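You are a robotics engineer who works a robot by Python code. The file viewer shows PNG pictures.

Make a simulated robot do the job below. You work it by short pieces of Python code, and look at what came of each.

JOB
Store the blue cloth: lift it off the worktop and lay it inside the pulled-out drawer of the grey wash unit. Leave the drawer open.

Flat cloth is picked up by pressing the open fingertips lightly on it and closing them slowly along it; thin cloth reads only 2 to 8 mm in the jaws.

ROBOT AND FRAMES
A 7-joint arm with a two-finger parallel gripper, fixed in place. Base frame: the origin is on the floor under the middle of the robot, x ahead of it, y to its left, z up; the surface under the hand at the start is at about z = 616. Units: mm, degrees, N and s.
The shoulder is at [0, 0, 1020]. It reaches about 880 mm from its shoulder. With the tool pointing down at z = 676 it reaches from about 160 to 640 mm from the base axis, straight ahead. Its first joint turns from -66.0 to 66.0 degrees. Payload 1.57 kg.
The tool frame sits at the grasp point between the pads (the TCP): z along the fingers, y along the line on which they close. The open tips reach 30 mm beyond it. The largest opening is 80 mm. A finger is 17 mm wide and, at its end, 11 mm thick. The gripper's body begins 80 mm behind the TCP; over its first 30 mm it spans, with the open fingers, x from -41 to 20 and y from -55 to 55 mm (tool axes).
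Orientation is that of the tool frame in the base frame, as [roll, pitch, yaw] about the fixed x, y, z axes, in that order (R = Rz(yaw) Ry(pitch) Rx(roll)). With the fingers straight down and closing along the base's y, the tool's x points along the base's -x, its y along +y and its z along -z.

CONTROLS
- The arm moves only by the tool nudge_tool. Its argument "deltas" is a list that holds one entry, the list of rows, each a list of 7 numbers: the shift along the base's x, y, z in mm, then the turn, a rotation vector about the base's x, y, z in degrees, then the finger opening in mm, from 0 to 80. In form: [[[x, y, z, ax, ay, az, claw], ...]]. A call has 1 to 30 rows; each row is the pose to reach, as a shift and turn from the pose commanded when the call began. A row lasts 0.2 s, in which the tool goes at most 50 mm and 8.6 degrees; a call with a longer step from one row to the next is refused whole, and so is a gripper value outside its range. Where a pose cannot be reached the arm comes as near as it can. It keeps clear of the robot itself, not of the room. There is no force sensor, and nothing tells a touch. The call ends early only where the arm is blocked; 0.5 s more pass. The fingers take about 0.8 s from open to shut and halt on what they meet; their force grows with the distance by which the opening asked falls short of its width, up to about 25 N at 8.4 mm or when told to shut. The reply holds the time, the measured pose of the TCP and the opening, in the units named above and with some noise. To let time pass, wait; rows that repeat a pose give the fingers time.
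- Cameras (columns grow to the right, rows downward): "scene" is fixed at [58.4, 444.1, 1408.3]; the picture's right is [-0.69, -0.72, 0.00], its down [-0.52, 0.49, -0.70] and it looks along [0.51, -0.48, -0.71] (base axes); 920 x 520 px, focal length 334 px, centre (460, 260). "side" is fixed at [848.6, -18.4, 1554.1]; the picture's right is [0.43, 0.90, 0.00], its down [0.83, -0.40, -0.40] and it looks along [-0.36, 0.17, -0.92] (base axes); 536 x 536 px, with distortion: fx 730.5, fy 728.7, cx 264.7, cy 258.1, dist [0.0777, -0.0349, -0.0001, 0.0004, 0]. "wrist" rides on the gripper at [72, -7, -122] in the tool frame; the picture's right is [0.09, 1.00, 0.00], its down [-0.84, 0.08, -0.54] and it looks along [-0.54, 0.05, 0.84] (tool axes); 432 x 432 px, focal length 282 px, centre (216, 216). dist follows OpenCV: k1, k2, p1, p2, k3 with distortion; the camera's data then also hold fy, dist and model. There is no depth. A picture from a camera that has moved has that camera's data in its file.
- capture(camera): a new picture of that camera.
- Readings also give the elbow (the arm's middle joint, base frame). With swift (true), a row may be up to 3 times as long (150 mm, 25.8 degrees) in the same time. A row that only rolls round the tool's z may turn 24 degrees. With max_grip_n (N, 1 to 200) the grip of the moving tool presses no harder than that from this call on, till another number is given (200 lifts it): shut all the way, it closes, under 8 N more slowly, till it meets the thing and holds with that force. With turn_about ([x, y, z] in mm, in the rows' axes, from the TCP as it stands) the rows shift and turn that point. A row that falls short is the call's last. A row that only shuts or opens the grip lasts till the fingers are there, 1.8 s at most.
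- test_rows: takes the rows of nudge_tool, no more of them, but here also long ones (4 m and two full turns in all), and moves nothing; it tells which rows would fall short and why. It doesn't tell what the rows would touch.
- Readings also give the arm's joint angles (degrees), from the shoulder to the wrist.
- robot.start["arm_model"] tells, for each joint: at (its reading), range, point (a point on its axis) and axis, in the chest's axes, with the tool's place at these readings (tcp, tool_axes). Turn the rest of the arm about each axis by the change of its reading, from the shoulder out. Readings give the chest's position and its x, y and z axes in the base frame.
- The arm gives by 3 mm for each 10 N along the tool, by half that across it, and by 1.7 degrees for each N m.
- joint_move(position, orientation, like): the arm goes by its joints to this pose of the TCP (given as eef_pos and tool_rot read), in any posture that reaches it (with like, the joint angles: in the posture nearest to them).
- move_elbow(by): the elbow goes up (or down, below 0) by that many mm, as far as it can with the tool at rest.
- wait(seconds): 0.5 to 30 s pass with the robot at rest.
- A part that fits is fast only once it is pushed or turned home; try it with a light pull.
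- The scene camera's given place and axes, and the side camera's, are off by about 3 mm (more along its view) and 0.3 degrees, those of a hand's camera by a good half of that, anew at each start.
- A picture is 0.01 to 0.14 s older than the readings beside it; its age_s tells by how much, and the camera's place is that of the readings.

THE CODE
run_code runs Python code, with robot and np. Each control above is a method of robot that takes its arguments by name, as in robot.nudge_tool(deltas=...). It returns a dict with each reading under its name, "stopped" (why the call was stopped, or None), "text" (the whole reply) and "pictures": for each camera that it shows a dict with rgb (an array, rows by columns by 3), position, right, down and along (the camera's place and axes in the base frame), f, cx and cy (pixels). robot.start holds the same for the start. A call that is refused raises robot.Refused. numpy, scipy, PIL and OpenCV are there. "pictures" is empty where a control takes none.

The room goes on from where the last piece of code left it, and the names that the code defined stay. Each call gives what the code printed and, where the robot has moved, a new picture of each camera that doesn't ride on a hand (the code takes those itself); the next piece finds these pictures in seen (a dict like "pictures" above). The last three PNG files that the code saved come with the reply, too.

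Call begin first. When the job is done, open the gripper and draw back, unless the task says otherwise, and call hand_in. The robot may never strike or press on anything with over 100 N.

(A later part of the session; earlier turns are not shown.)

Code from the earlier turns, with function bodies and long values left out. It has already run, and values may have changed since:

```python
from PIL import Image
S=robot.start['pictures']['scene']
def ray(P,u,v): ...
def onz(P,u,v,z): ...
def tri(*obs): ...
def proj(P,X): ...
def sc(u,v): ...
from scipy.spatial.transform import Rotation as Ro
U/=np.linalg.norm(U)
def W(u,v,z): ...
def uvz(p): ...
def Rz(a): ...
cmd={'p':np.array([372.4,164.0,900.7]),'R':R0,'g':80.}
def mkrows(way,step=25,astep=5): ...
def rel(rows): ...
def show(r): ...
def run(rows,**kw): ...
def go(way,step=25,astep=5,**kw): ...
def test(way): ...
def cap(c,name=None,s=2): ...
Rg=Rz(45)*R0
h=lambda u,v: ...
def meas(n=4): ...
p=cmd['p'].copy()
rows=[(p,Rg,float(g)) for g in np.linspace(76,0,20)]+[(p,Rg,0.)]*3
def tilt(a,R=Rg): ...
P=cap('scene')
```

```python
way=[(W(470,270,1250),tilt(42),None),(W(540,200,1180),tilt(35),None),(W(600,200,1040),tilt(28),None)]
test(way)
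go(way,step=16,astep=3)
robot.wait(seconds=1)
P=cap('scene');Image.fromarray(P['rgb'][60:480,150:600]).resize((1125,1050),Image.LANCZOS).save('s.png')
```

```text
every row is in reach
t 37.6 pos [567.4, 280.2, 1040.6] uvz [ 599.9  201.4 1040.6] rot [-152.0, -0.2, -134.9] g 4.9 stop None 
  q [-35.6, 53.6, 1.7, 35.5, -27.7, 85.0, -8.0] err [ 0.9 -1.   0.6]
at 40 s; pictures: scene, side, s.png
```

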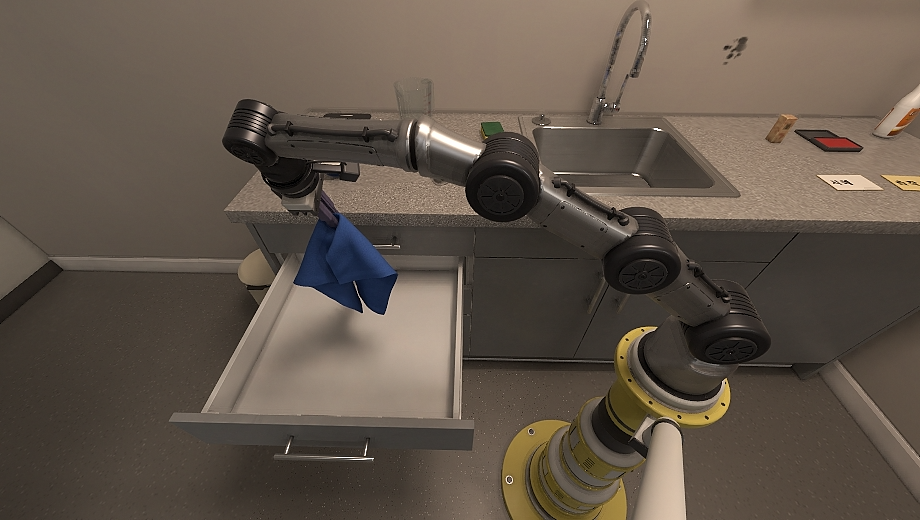

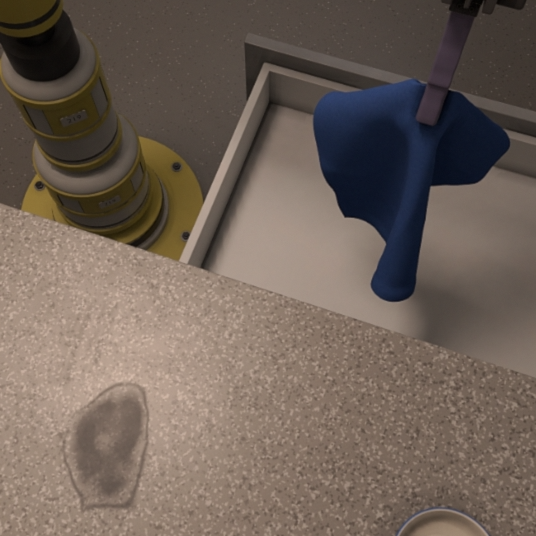

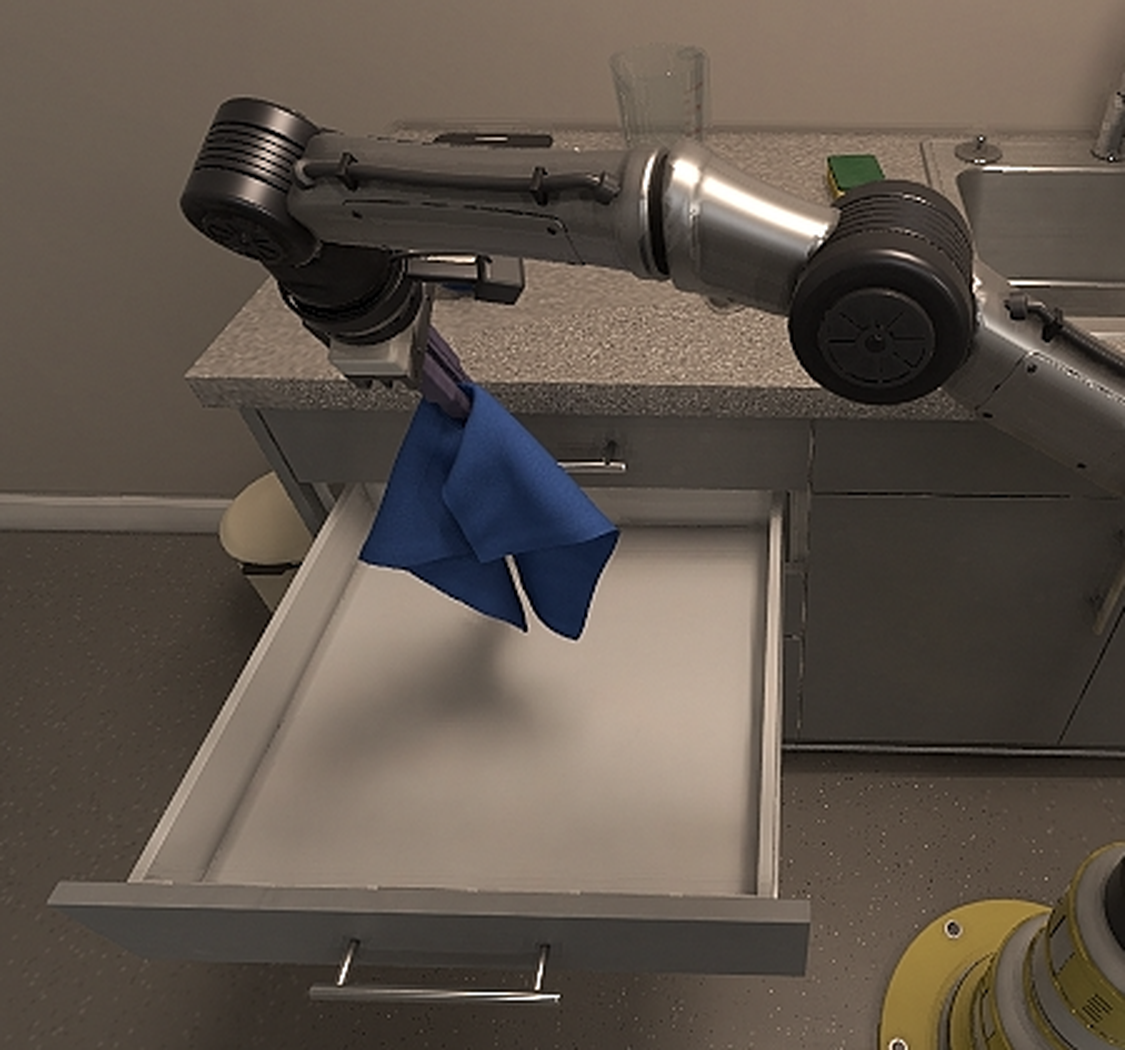

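```python
print(uvz(onz(seen['side'],393,299,810)))
way=[(W(605,225,970),tilt(28),None),(W(605,262,925),tilt(28),None),(W(605,245,895),tilt(26),None)]
test(way+[(W(605,160,785),tilt(15),None),(W(600,62,670),tilt(0),None),(W(600,62,648),tilt(0),None)])
go(way,step=10,astep=3)
P=cap('scene');Image.fromarray(P['rgb'][60:480,150:600]).resize((1125,1050),Image.LANCZOS).save('s.png')
```

```text
[628.  306.3 810. ]
every row is in reach
t 45.0 pos [601.9, 252.9, 895.4] uvz [605.1 245.1 895.4] rot [-153.8, -0.3, -135.0] g 4.9 stop None 
  q [-31.1, 58.3, 10.0, 40.4, -27.7, 67.4, -4.0] err [0.1 0.  0.4]
at 46 s; pictures: scene, side, s.png
```

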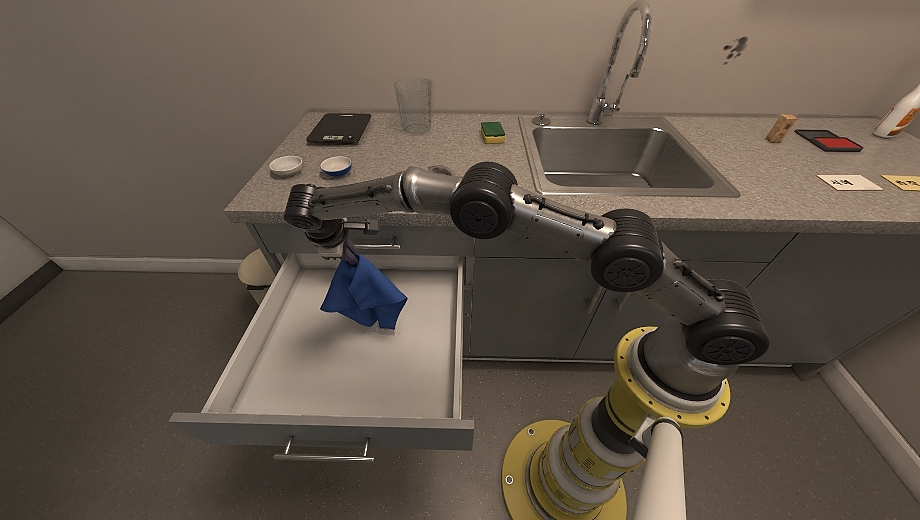

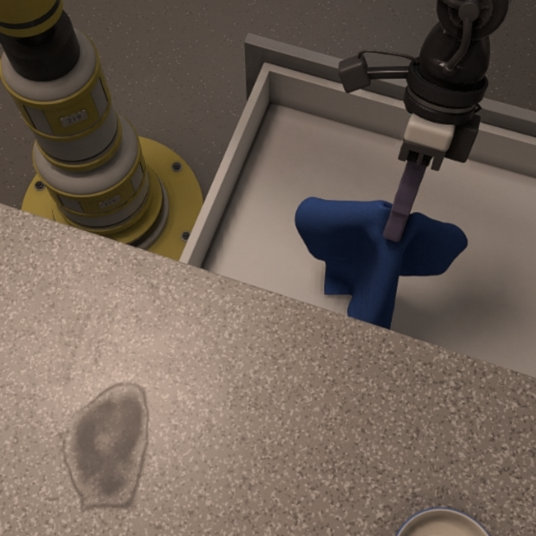

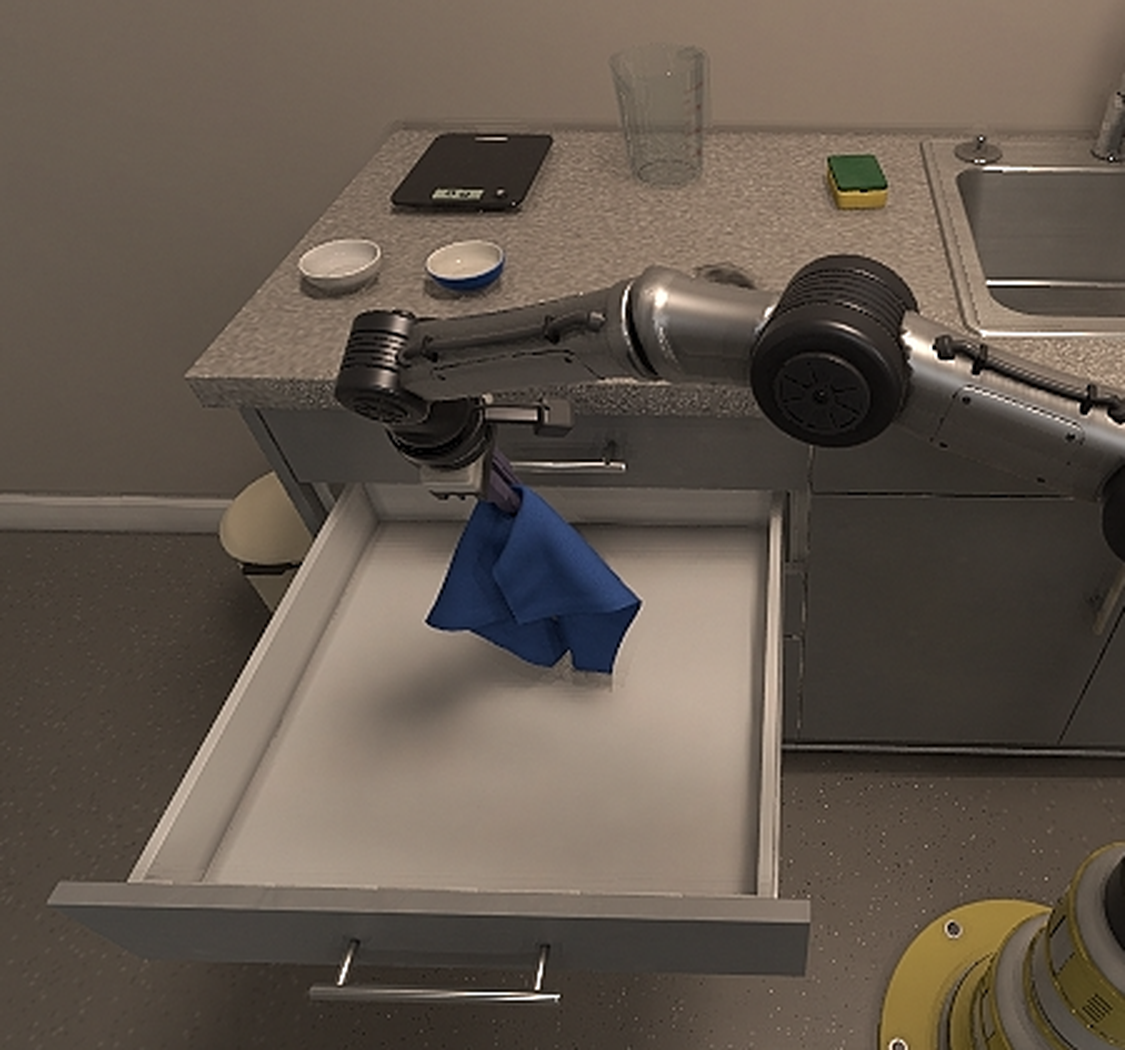

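```python
go([(W(605,160,795),tilt(16),None),(W(603,95,725),tilt(7),None)],step=10,astep=3)
P=cap('scene');Image.fromarray(P['rgb'][60:480,150:600]).resize((1125,1050),Image.LANCZOS).save('s.png')
W3=cap('wrist','w1.png')
```

```text
t 53.0 pos [494.9, 356.9, 723.8] uvz [602.6  95.9 723.8] rot [-172.8, -0.1, -135.1] g 4.9 stop None 
  q [-38.5, 65.8, 17.0, 43.1, -8.9, 53.8, -1.1] err [ 0.3 -0.9 -1.2]
at 54 s; pictures: scene, side, s.png, w1.png
```

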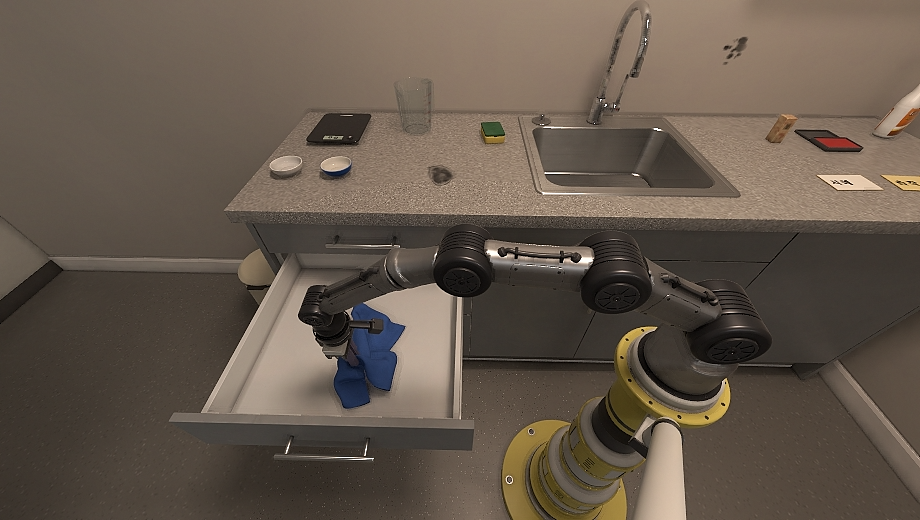

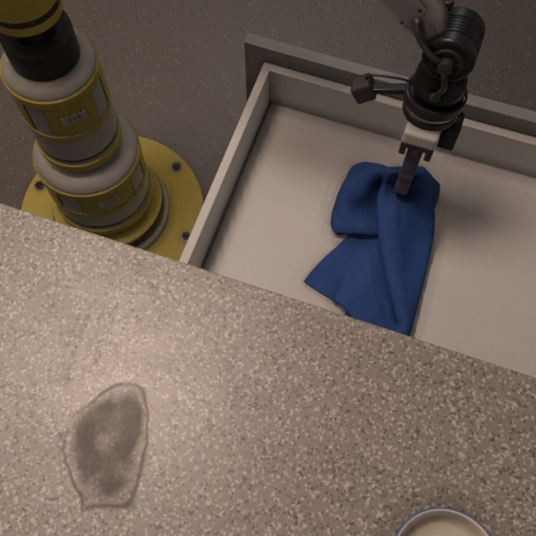

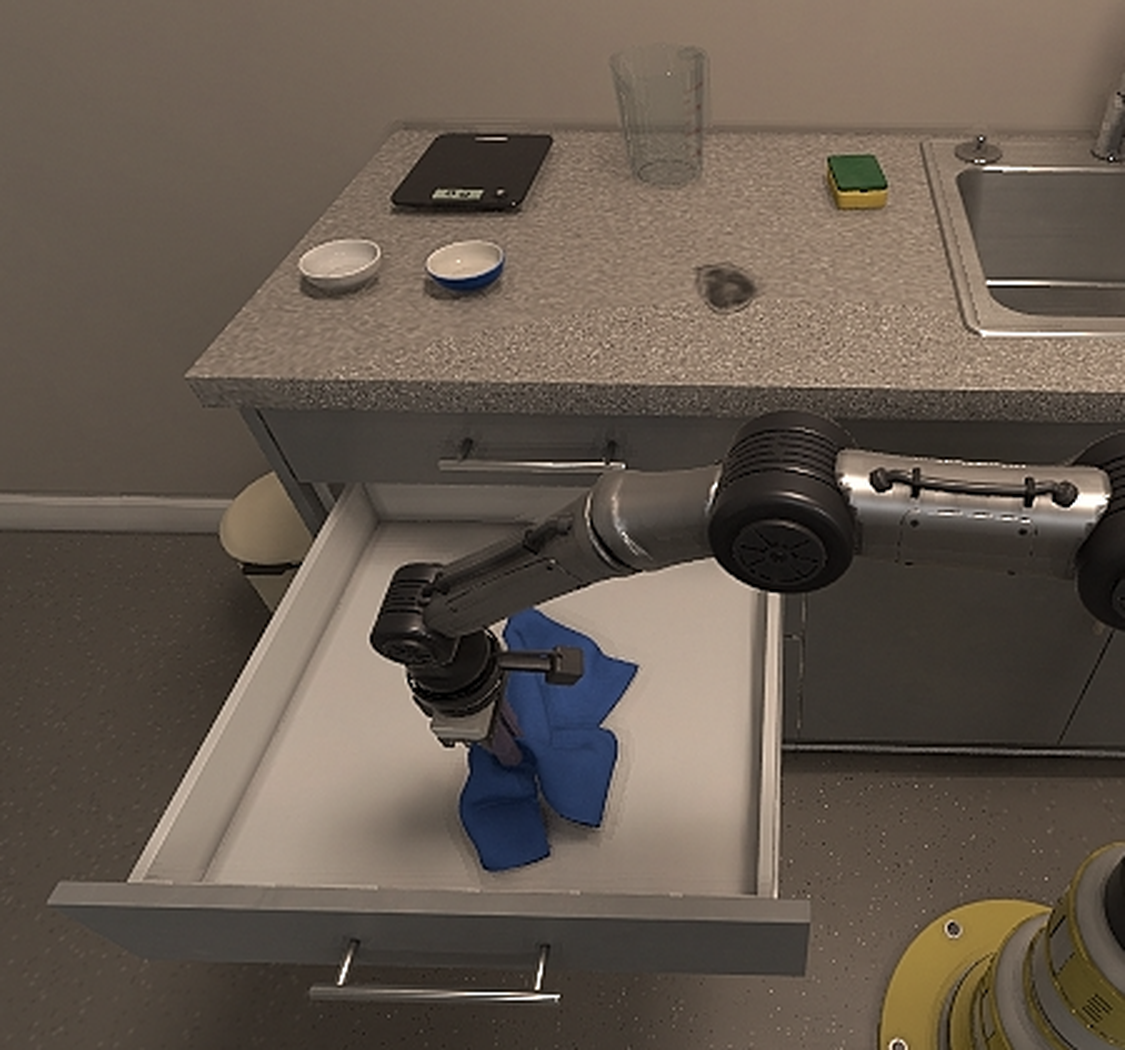

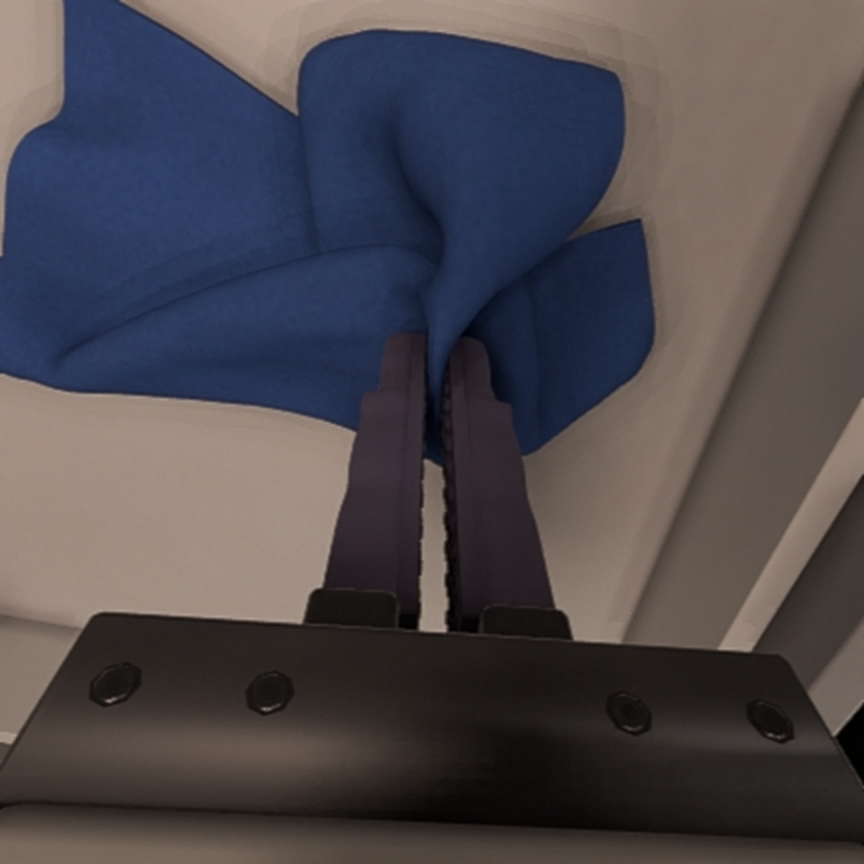

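```python
go([(W(602,75,690),tilt(3),None),(W(602,68,664),tilt(0),None)],step=8,astep=3)
p=cmd['p'].copy()
run([(p,Rg,float(g)) for g in [10,20,30,40,50,60,60]])
W3=cap('wrist','w1.png')
go([(W(602,68,790),Rg,None)],step=12)
robot.wait(seconds=1)
W4=cap('wrist','w2.png')
```

```text
t 56.1 pos [476.4, 377.8, 666.8] uvz [604.2  68.  666.8] rot [179.9, 0.0, -135.1] g 5.0 stop None 
  q [-38.4, 73.3, 16.3, 38.9, 0.1, 51.4, -6.5] err [1.6 1.5 2.8]
t 58.5 pos [474.8, 377.3, 663.3] uvz [602.7  67.2 663.3] rot [180.0, -0.1, -135.1] g 60.0 stop None 
  q [-38.5, 73.5, 16.4, 38.9, 0.0, 51.3, -6.4] err [-0.   1.  -0.7]
t 61.1 pos [476.7, 377.2, 791.2] uvz [604.   68.6 791.2] rot [180.0, 0.0, -135.1] g 60.2 stop None 
  q [-38.4, 58.9, 15.7, 46.5, 0.0, 58.9, -6.4] err [1.9 0.9 1.2]
at 62 s; pictures: scene, side, w1.png, w2.png
```

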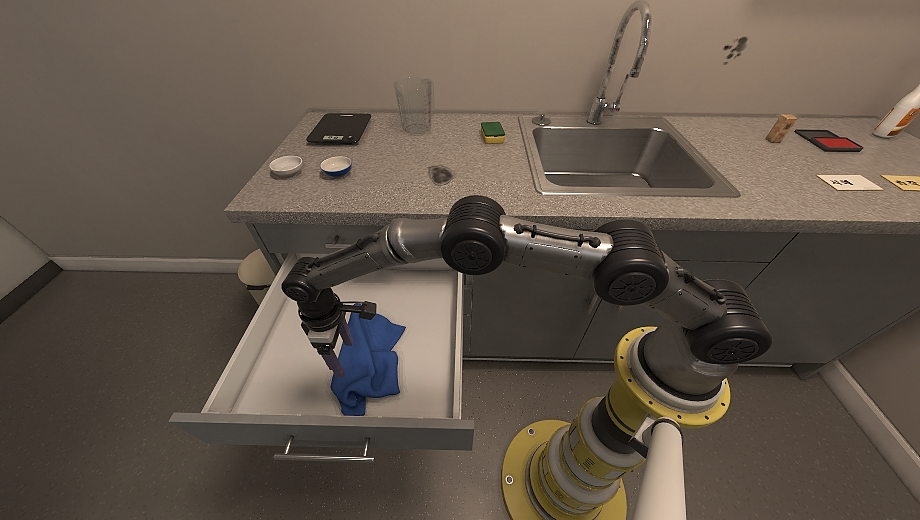

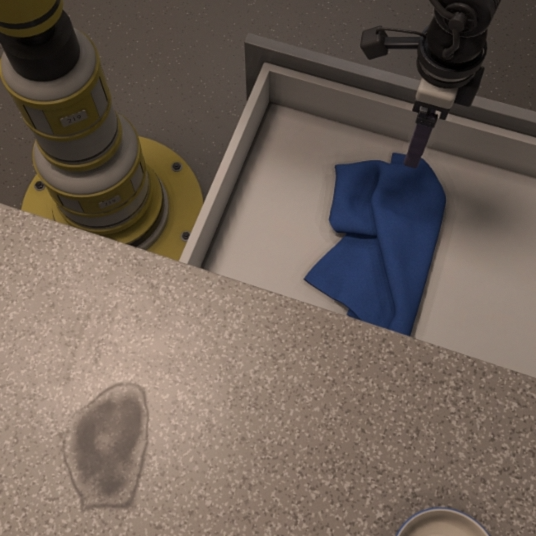

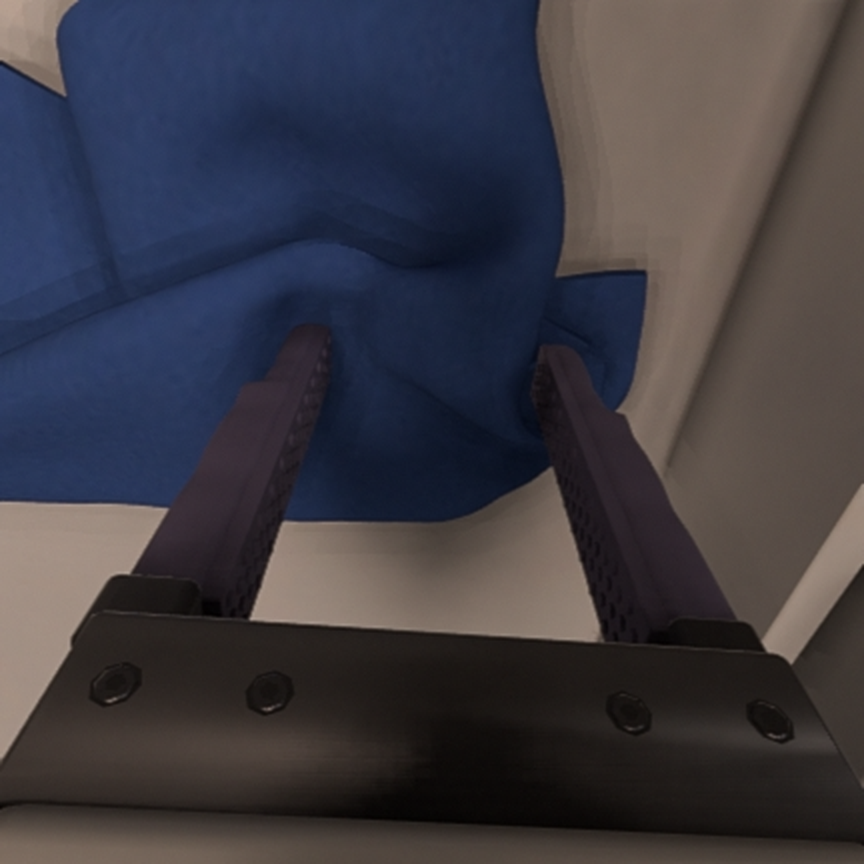

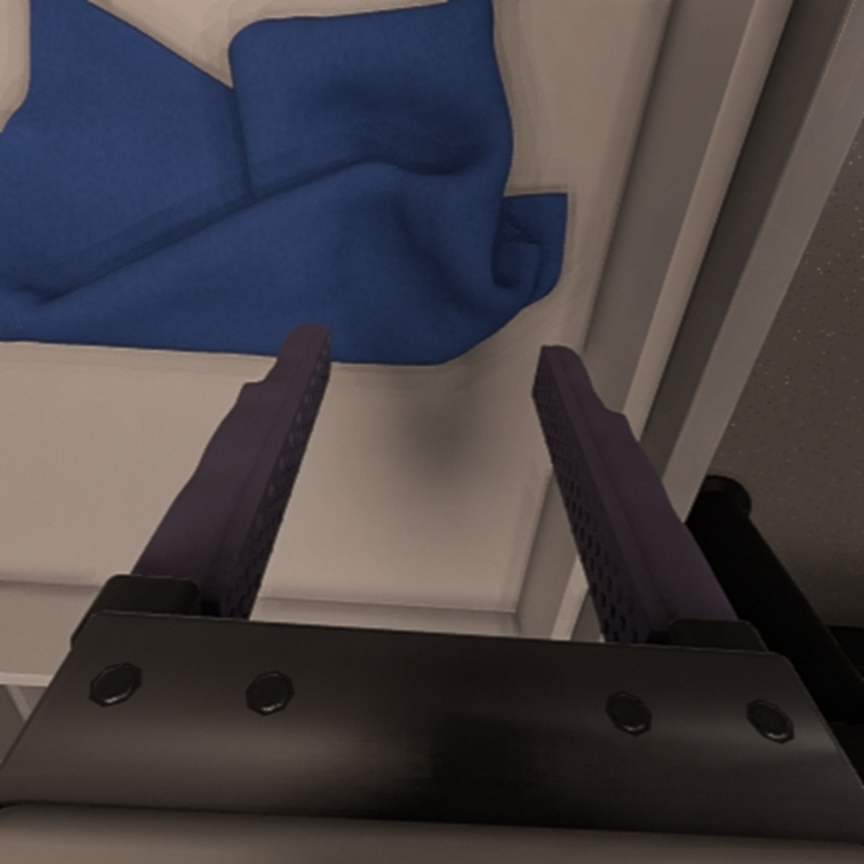

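```python
go([(W(560,100,930),Rg,80),(W(400,150,980),Rg,80)],step=20)
robot.wait(seconds=3)
P=cap('scene');Image.fromarray(P['rgb'][60:480,150:600]).resize((1125,1050),Image.LANCZOS).save('s.png')
W4=cap('wrist','w2.png')
a=P['rgb'].astype(int);m=(a[...,2]>a[...,0]+25);m[:250]=0;m[:,470:]=0
ys,xs=np.nonzero(m);pts=np.array([uvz(onz(P,x,y,622)) for x,y in zip(xs,ys)])
print(np.percentile(pts,[0.2,99.8],axis=0))
bl=np.hstack([S['rgb'][60:480,150:540],P['rgb'][60:480,150:540]]);Image.fromarray(bl).resize((1560,840)).save('cmp.png')
```

```text
t 65.9 pos [389.4, 175.7, 979.6] uvz [400.  150.  979.6] rot [180.0, 0.0, -135.1] g 80.1 stop None 
  q [-24.3, 13.7, 19.6, 90.3, 0.0, 56.5, -20.6] err [-0.   0.  -0.4]
[[515.    2.1 622. ]
 [678.7 307.  622. ]]
at 69 s; pictures: scene, side, s.png, w2.png, cmp.png
```

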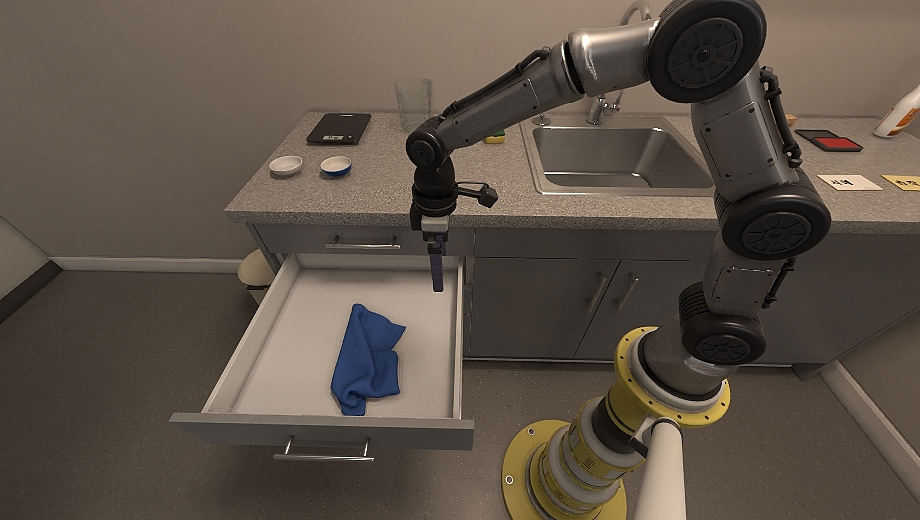

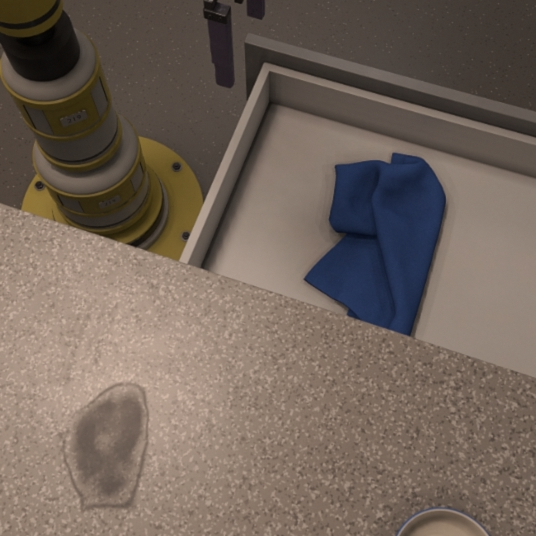

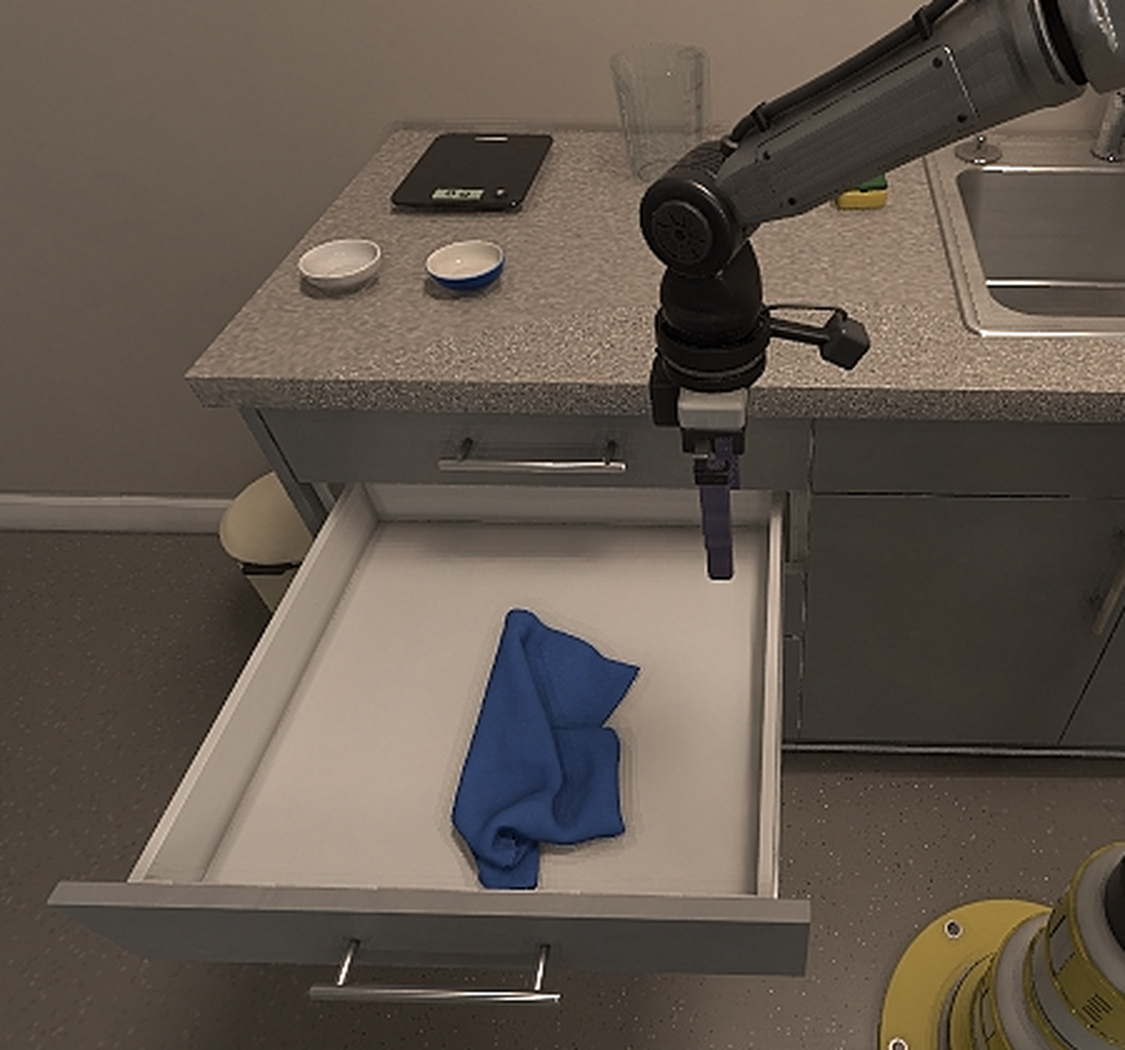

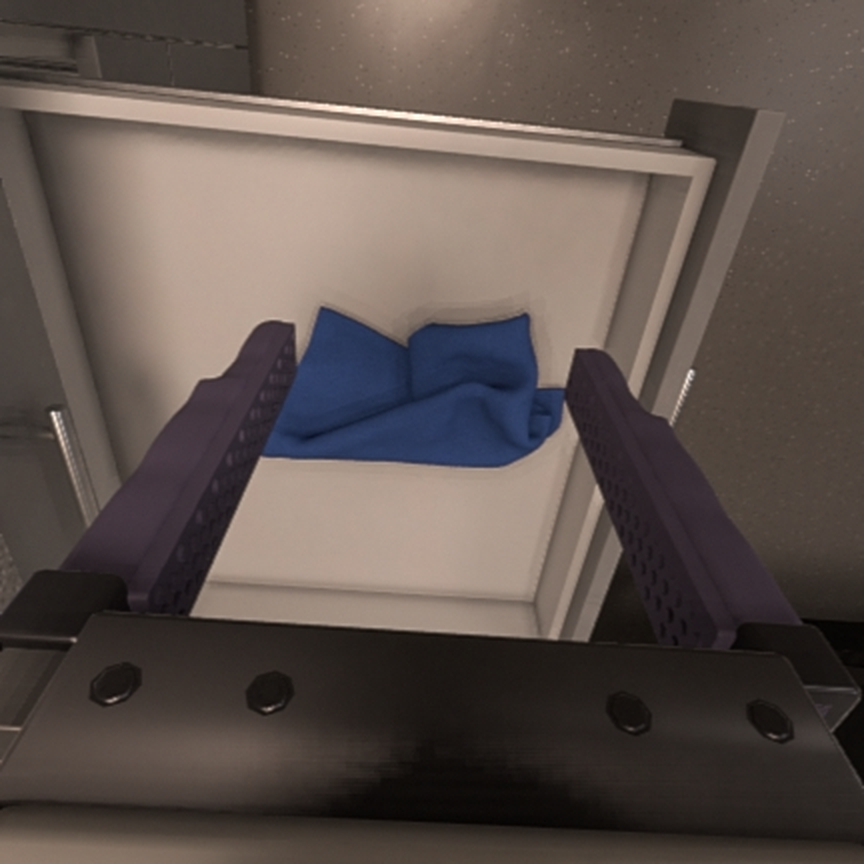

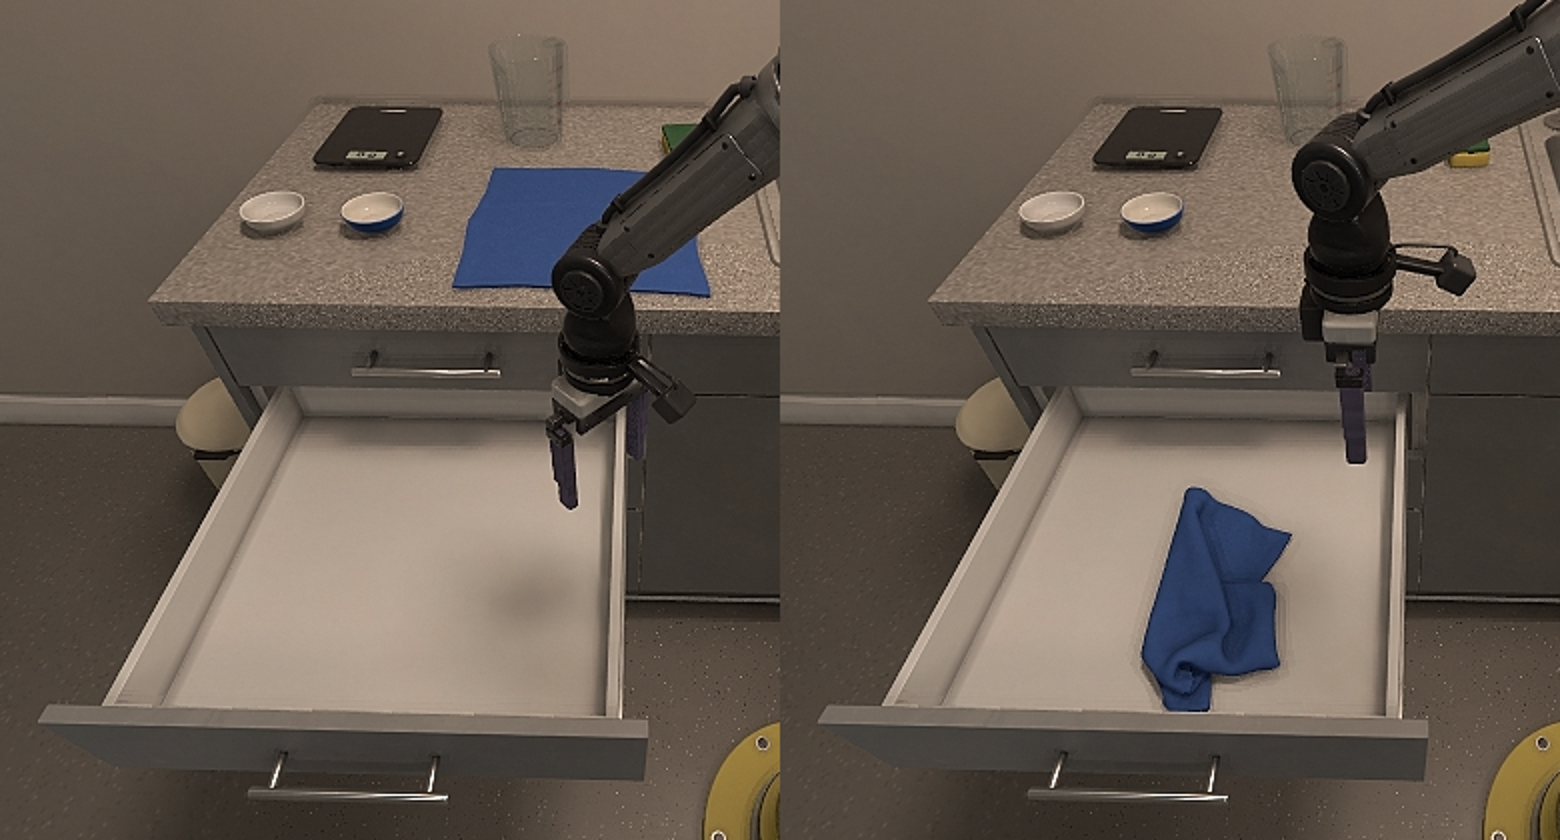

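Request:
hand_in()

```text
Handed in.
```

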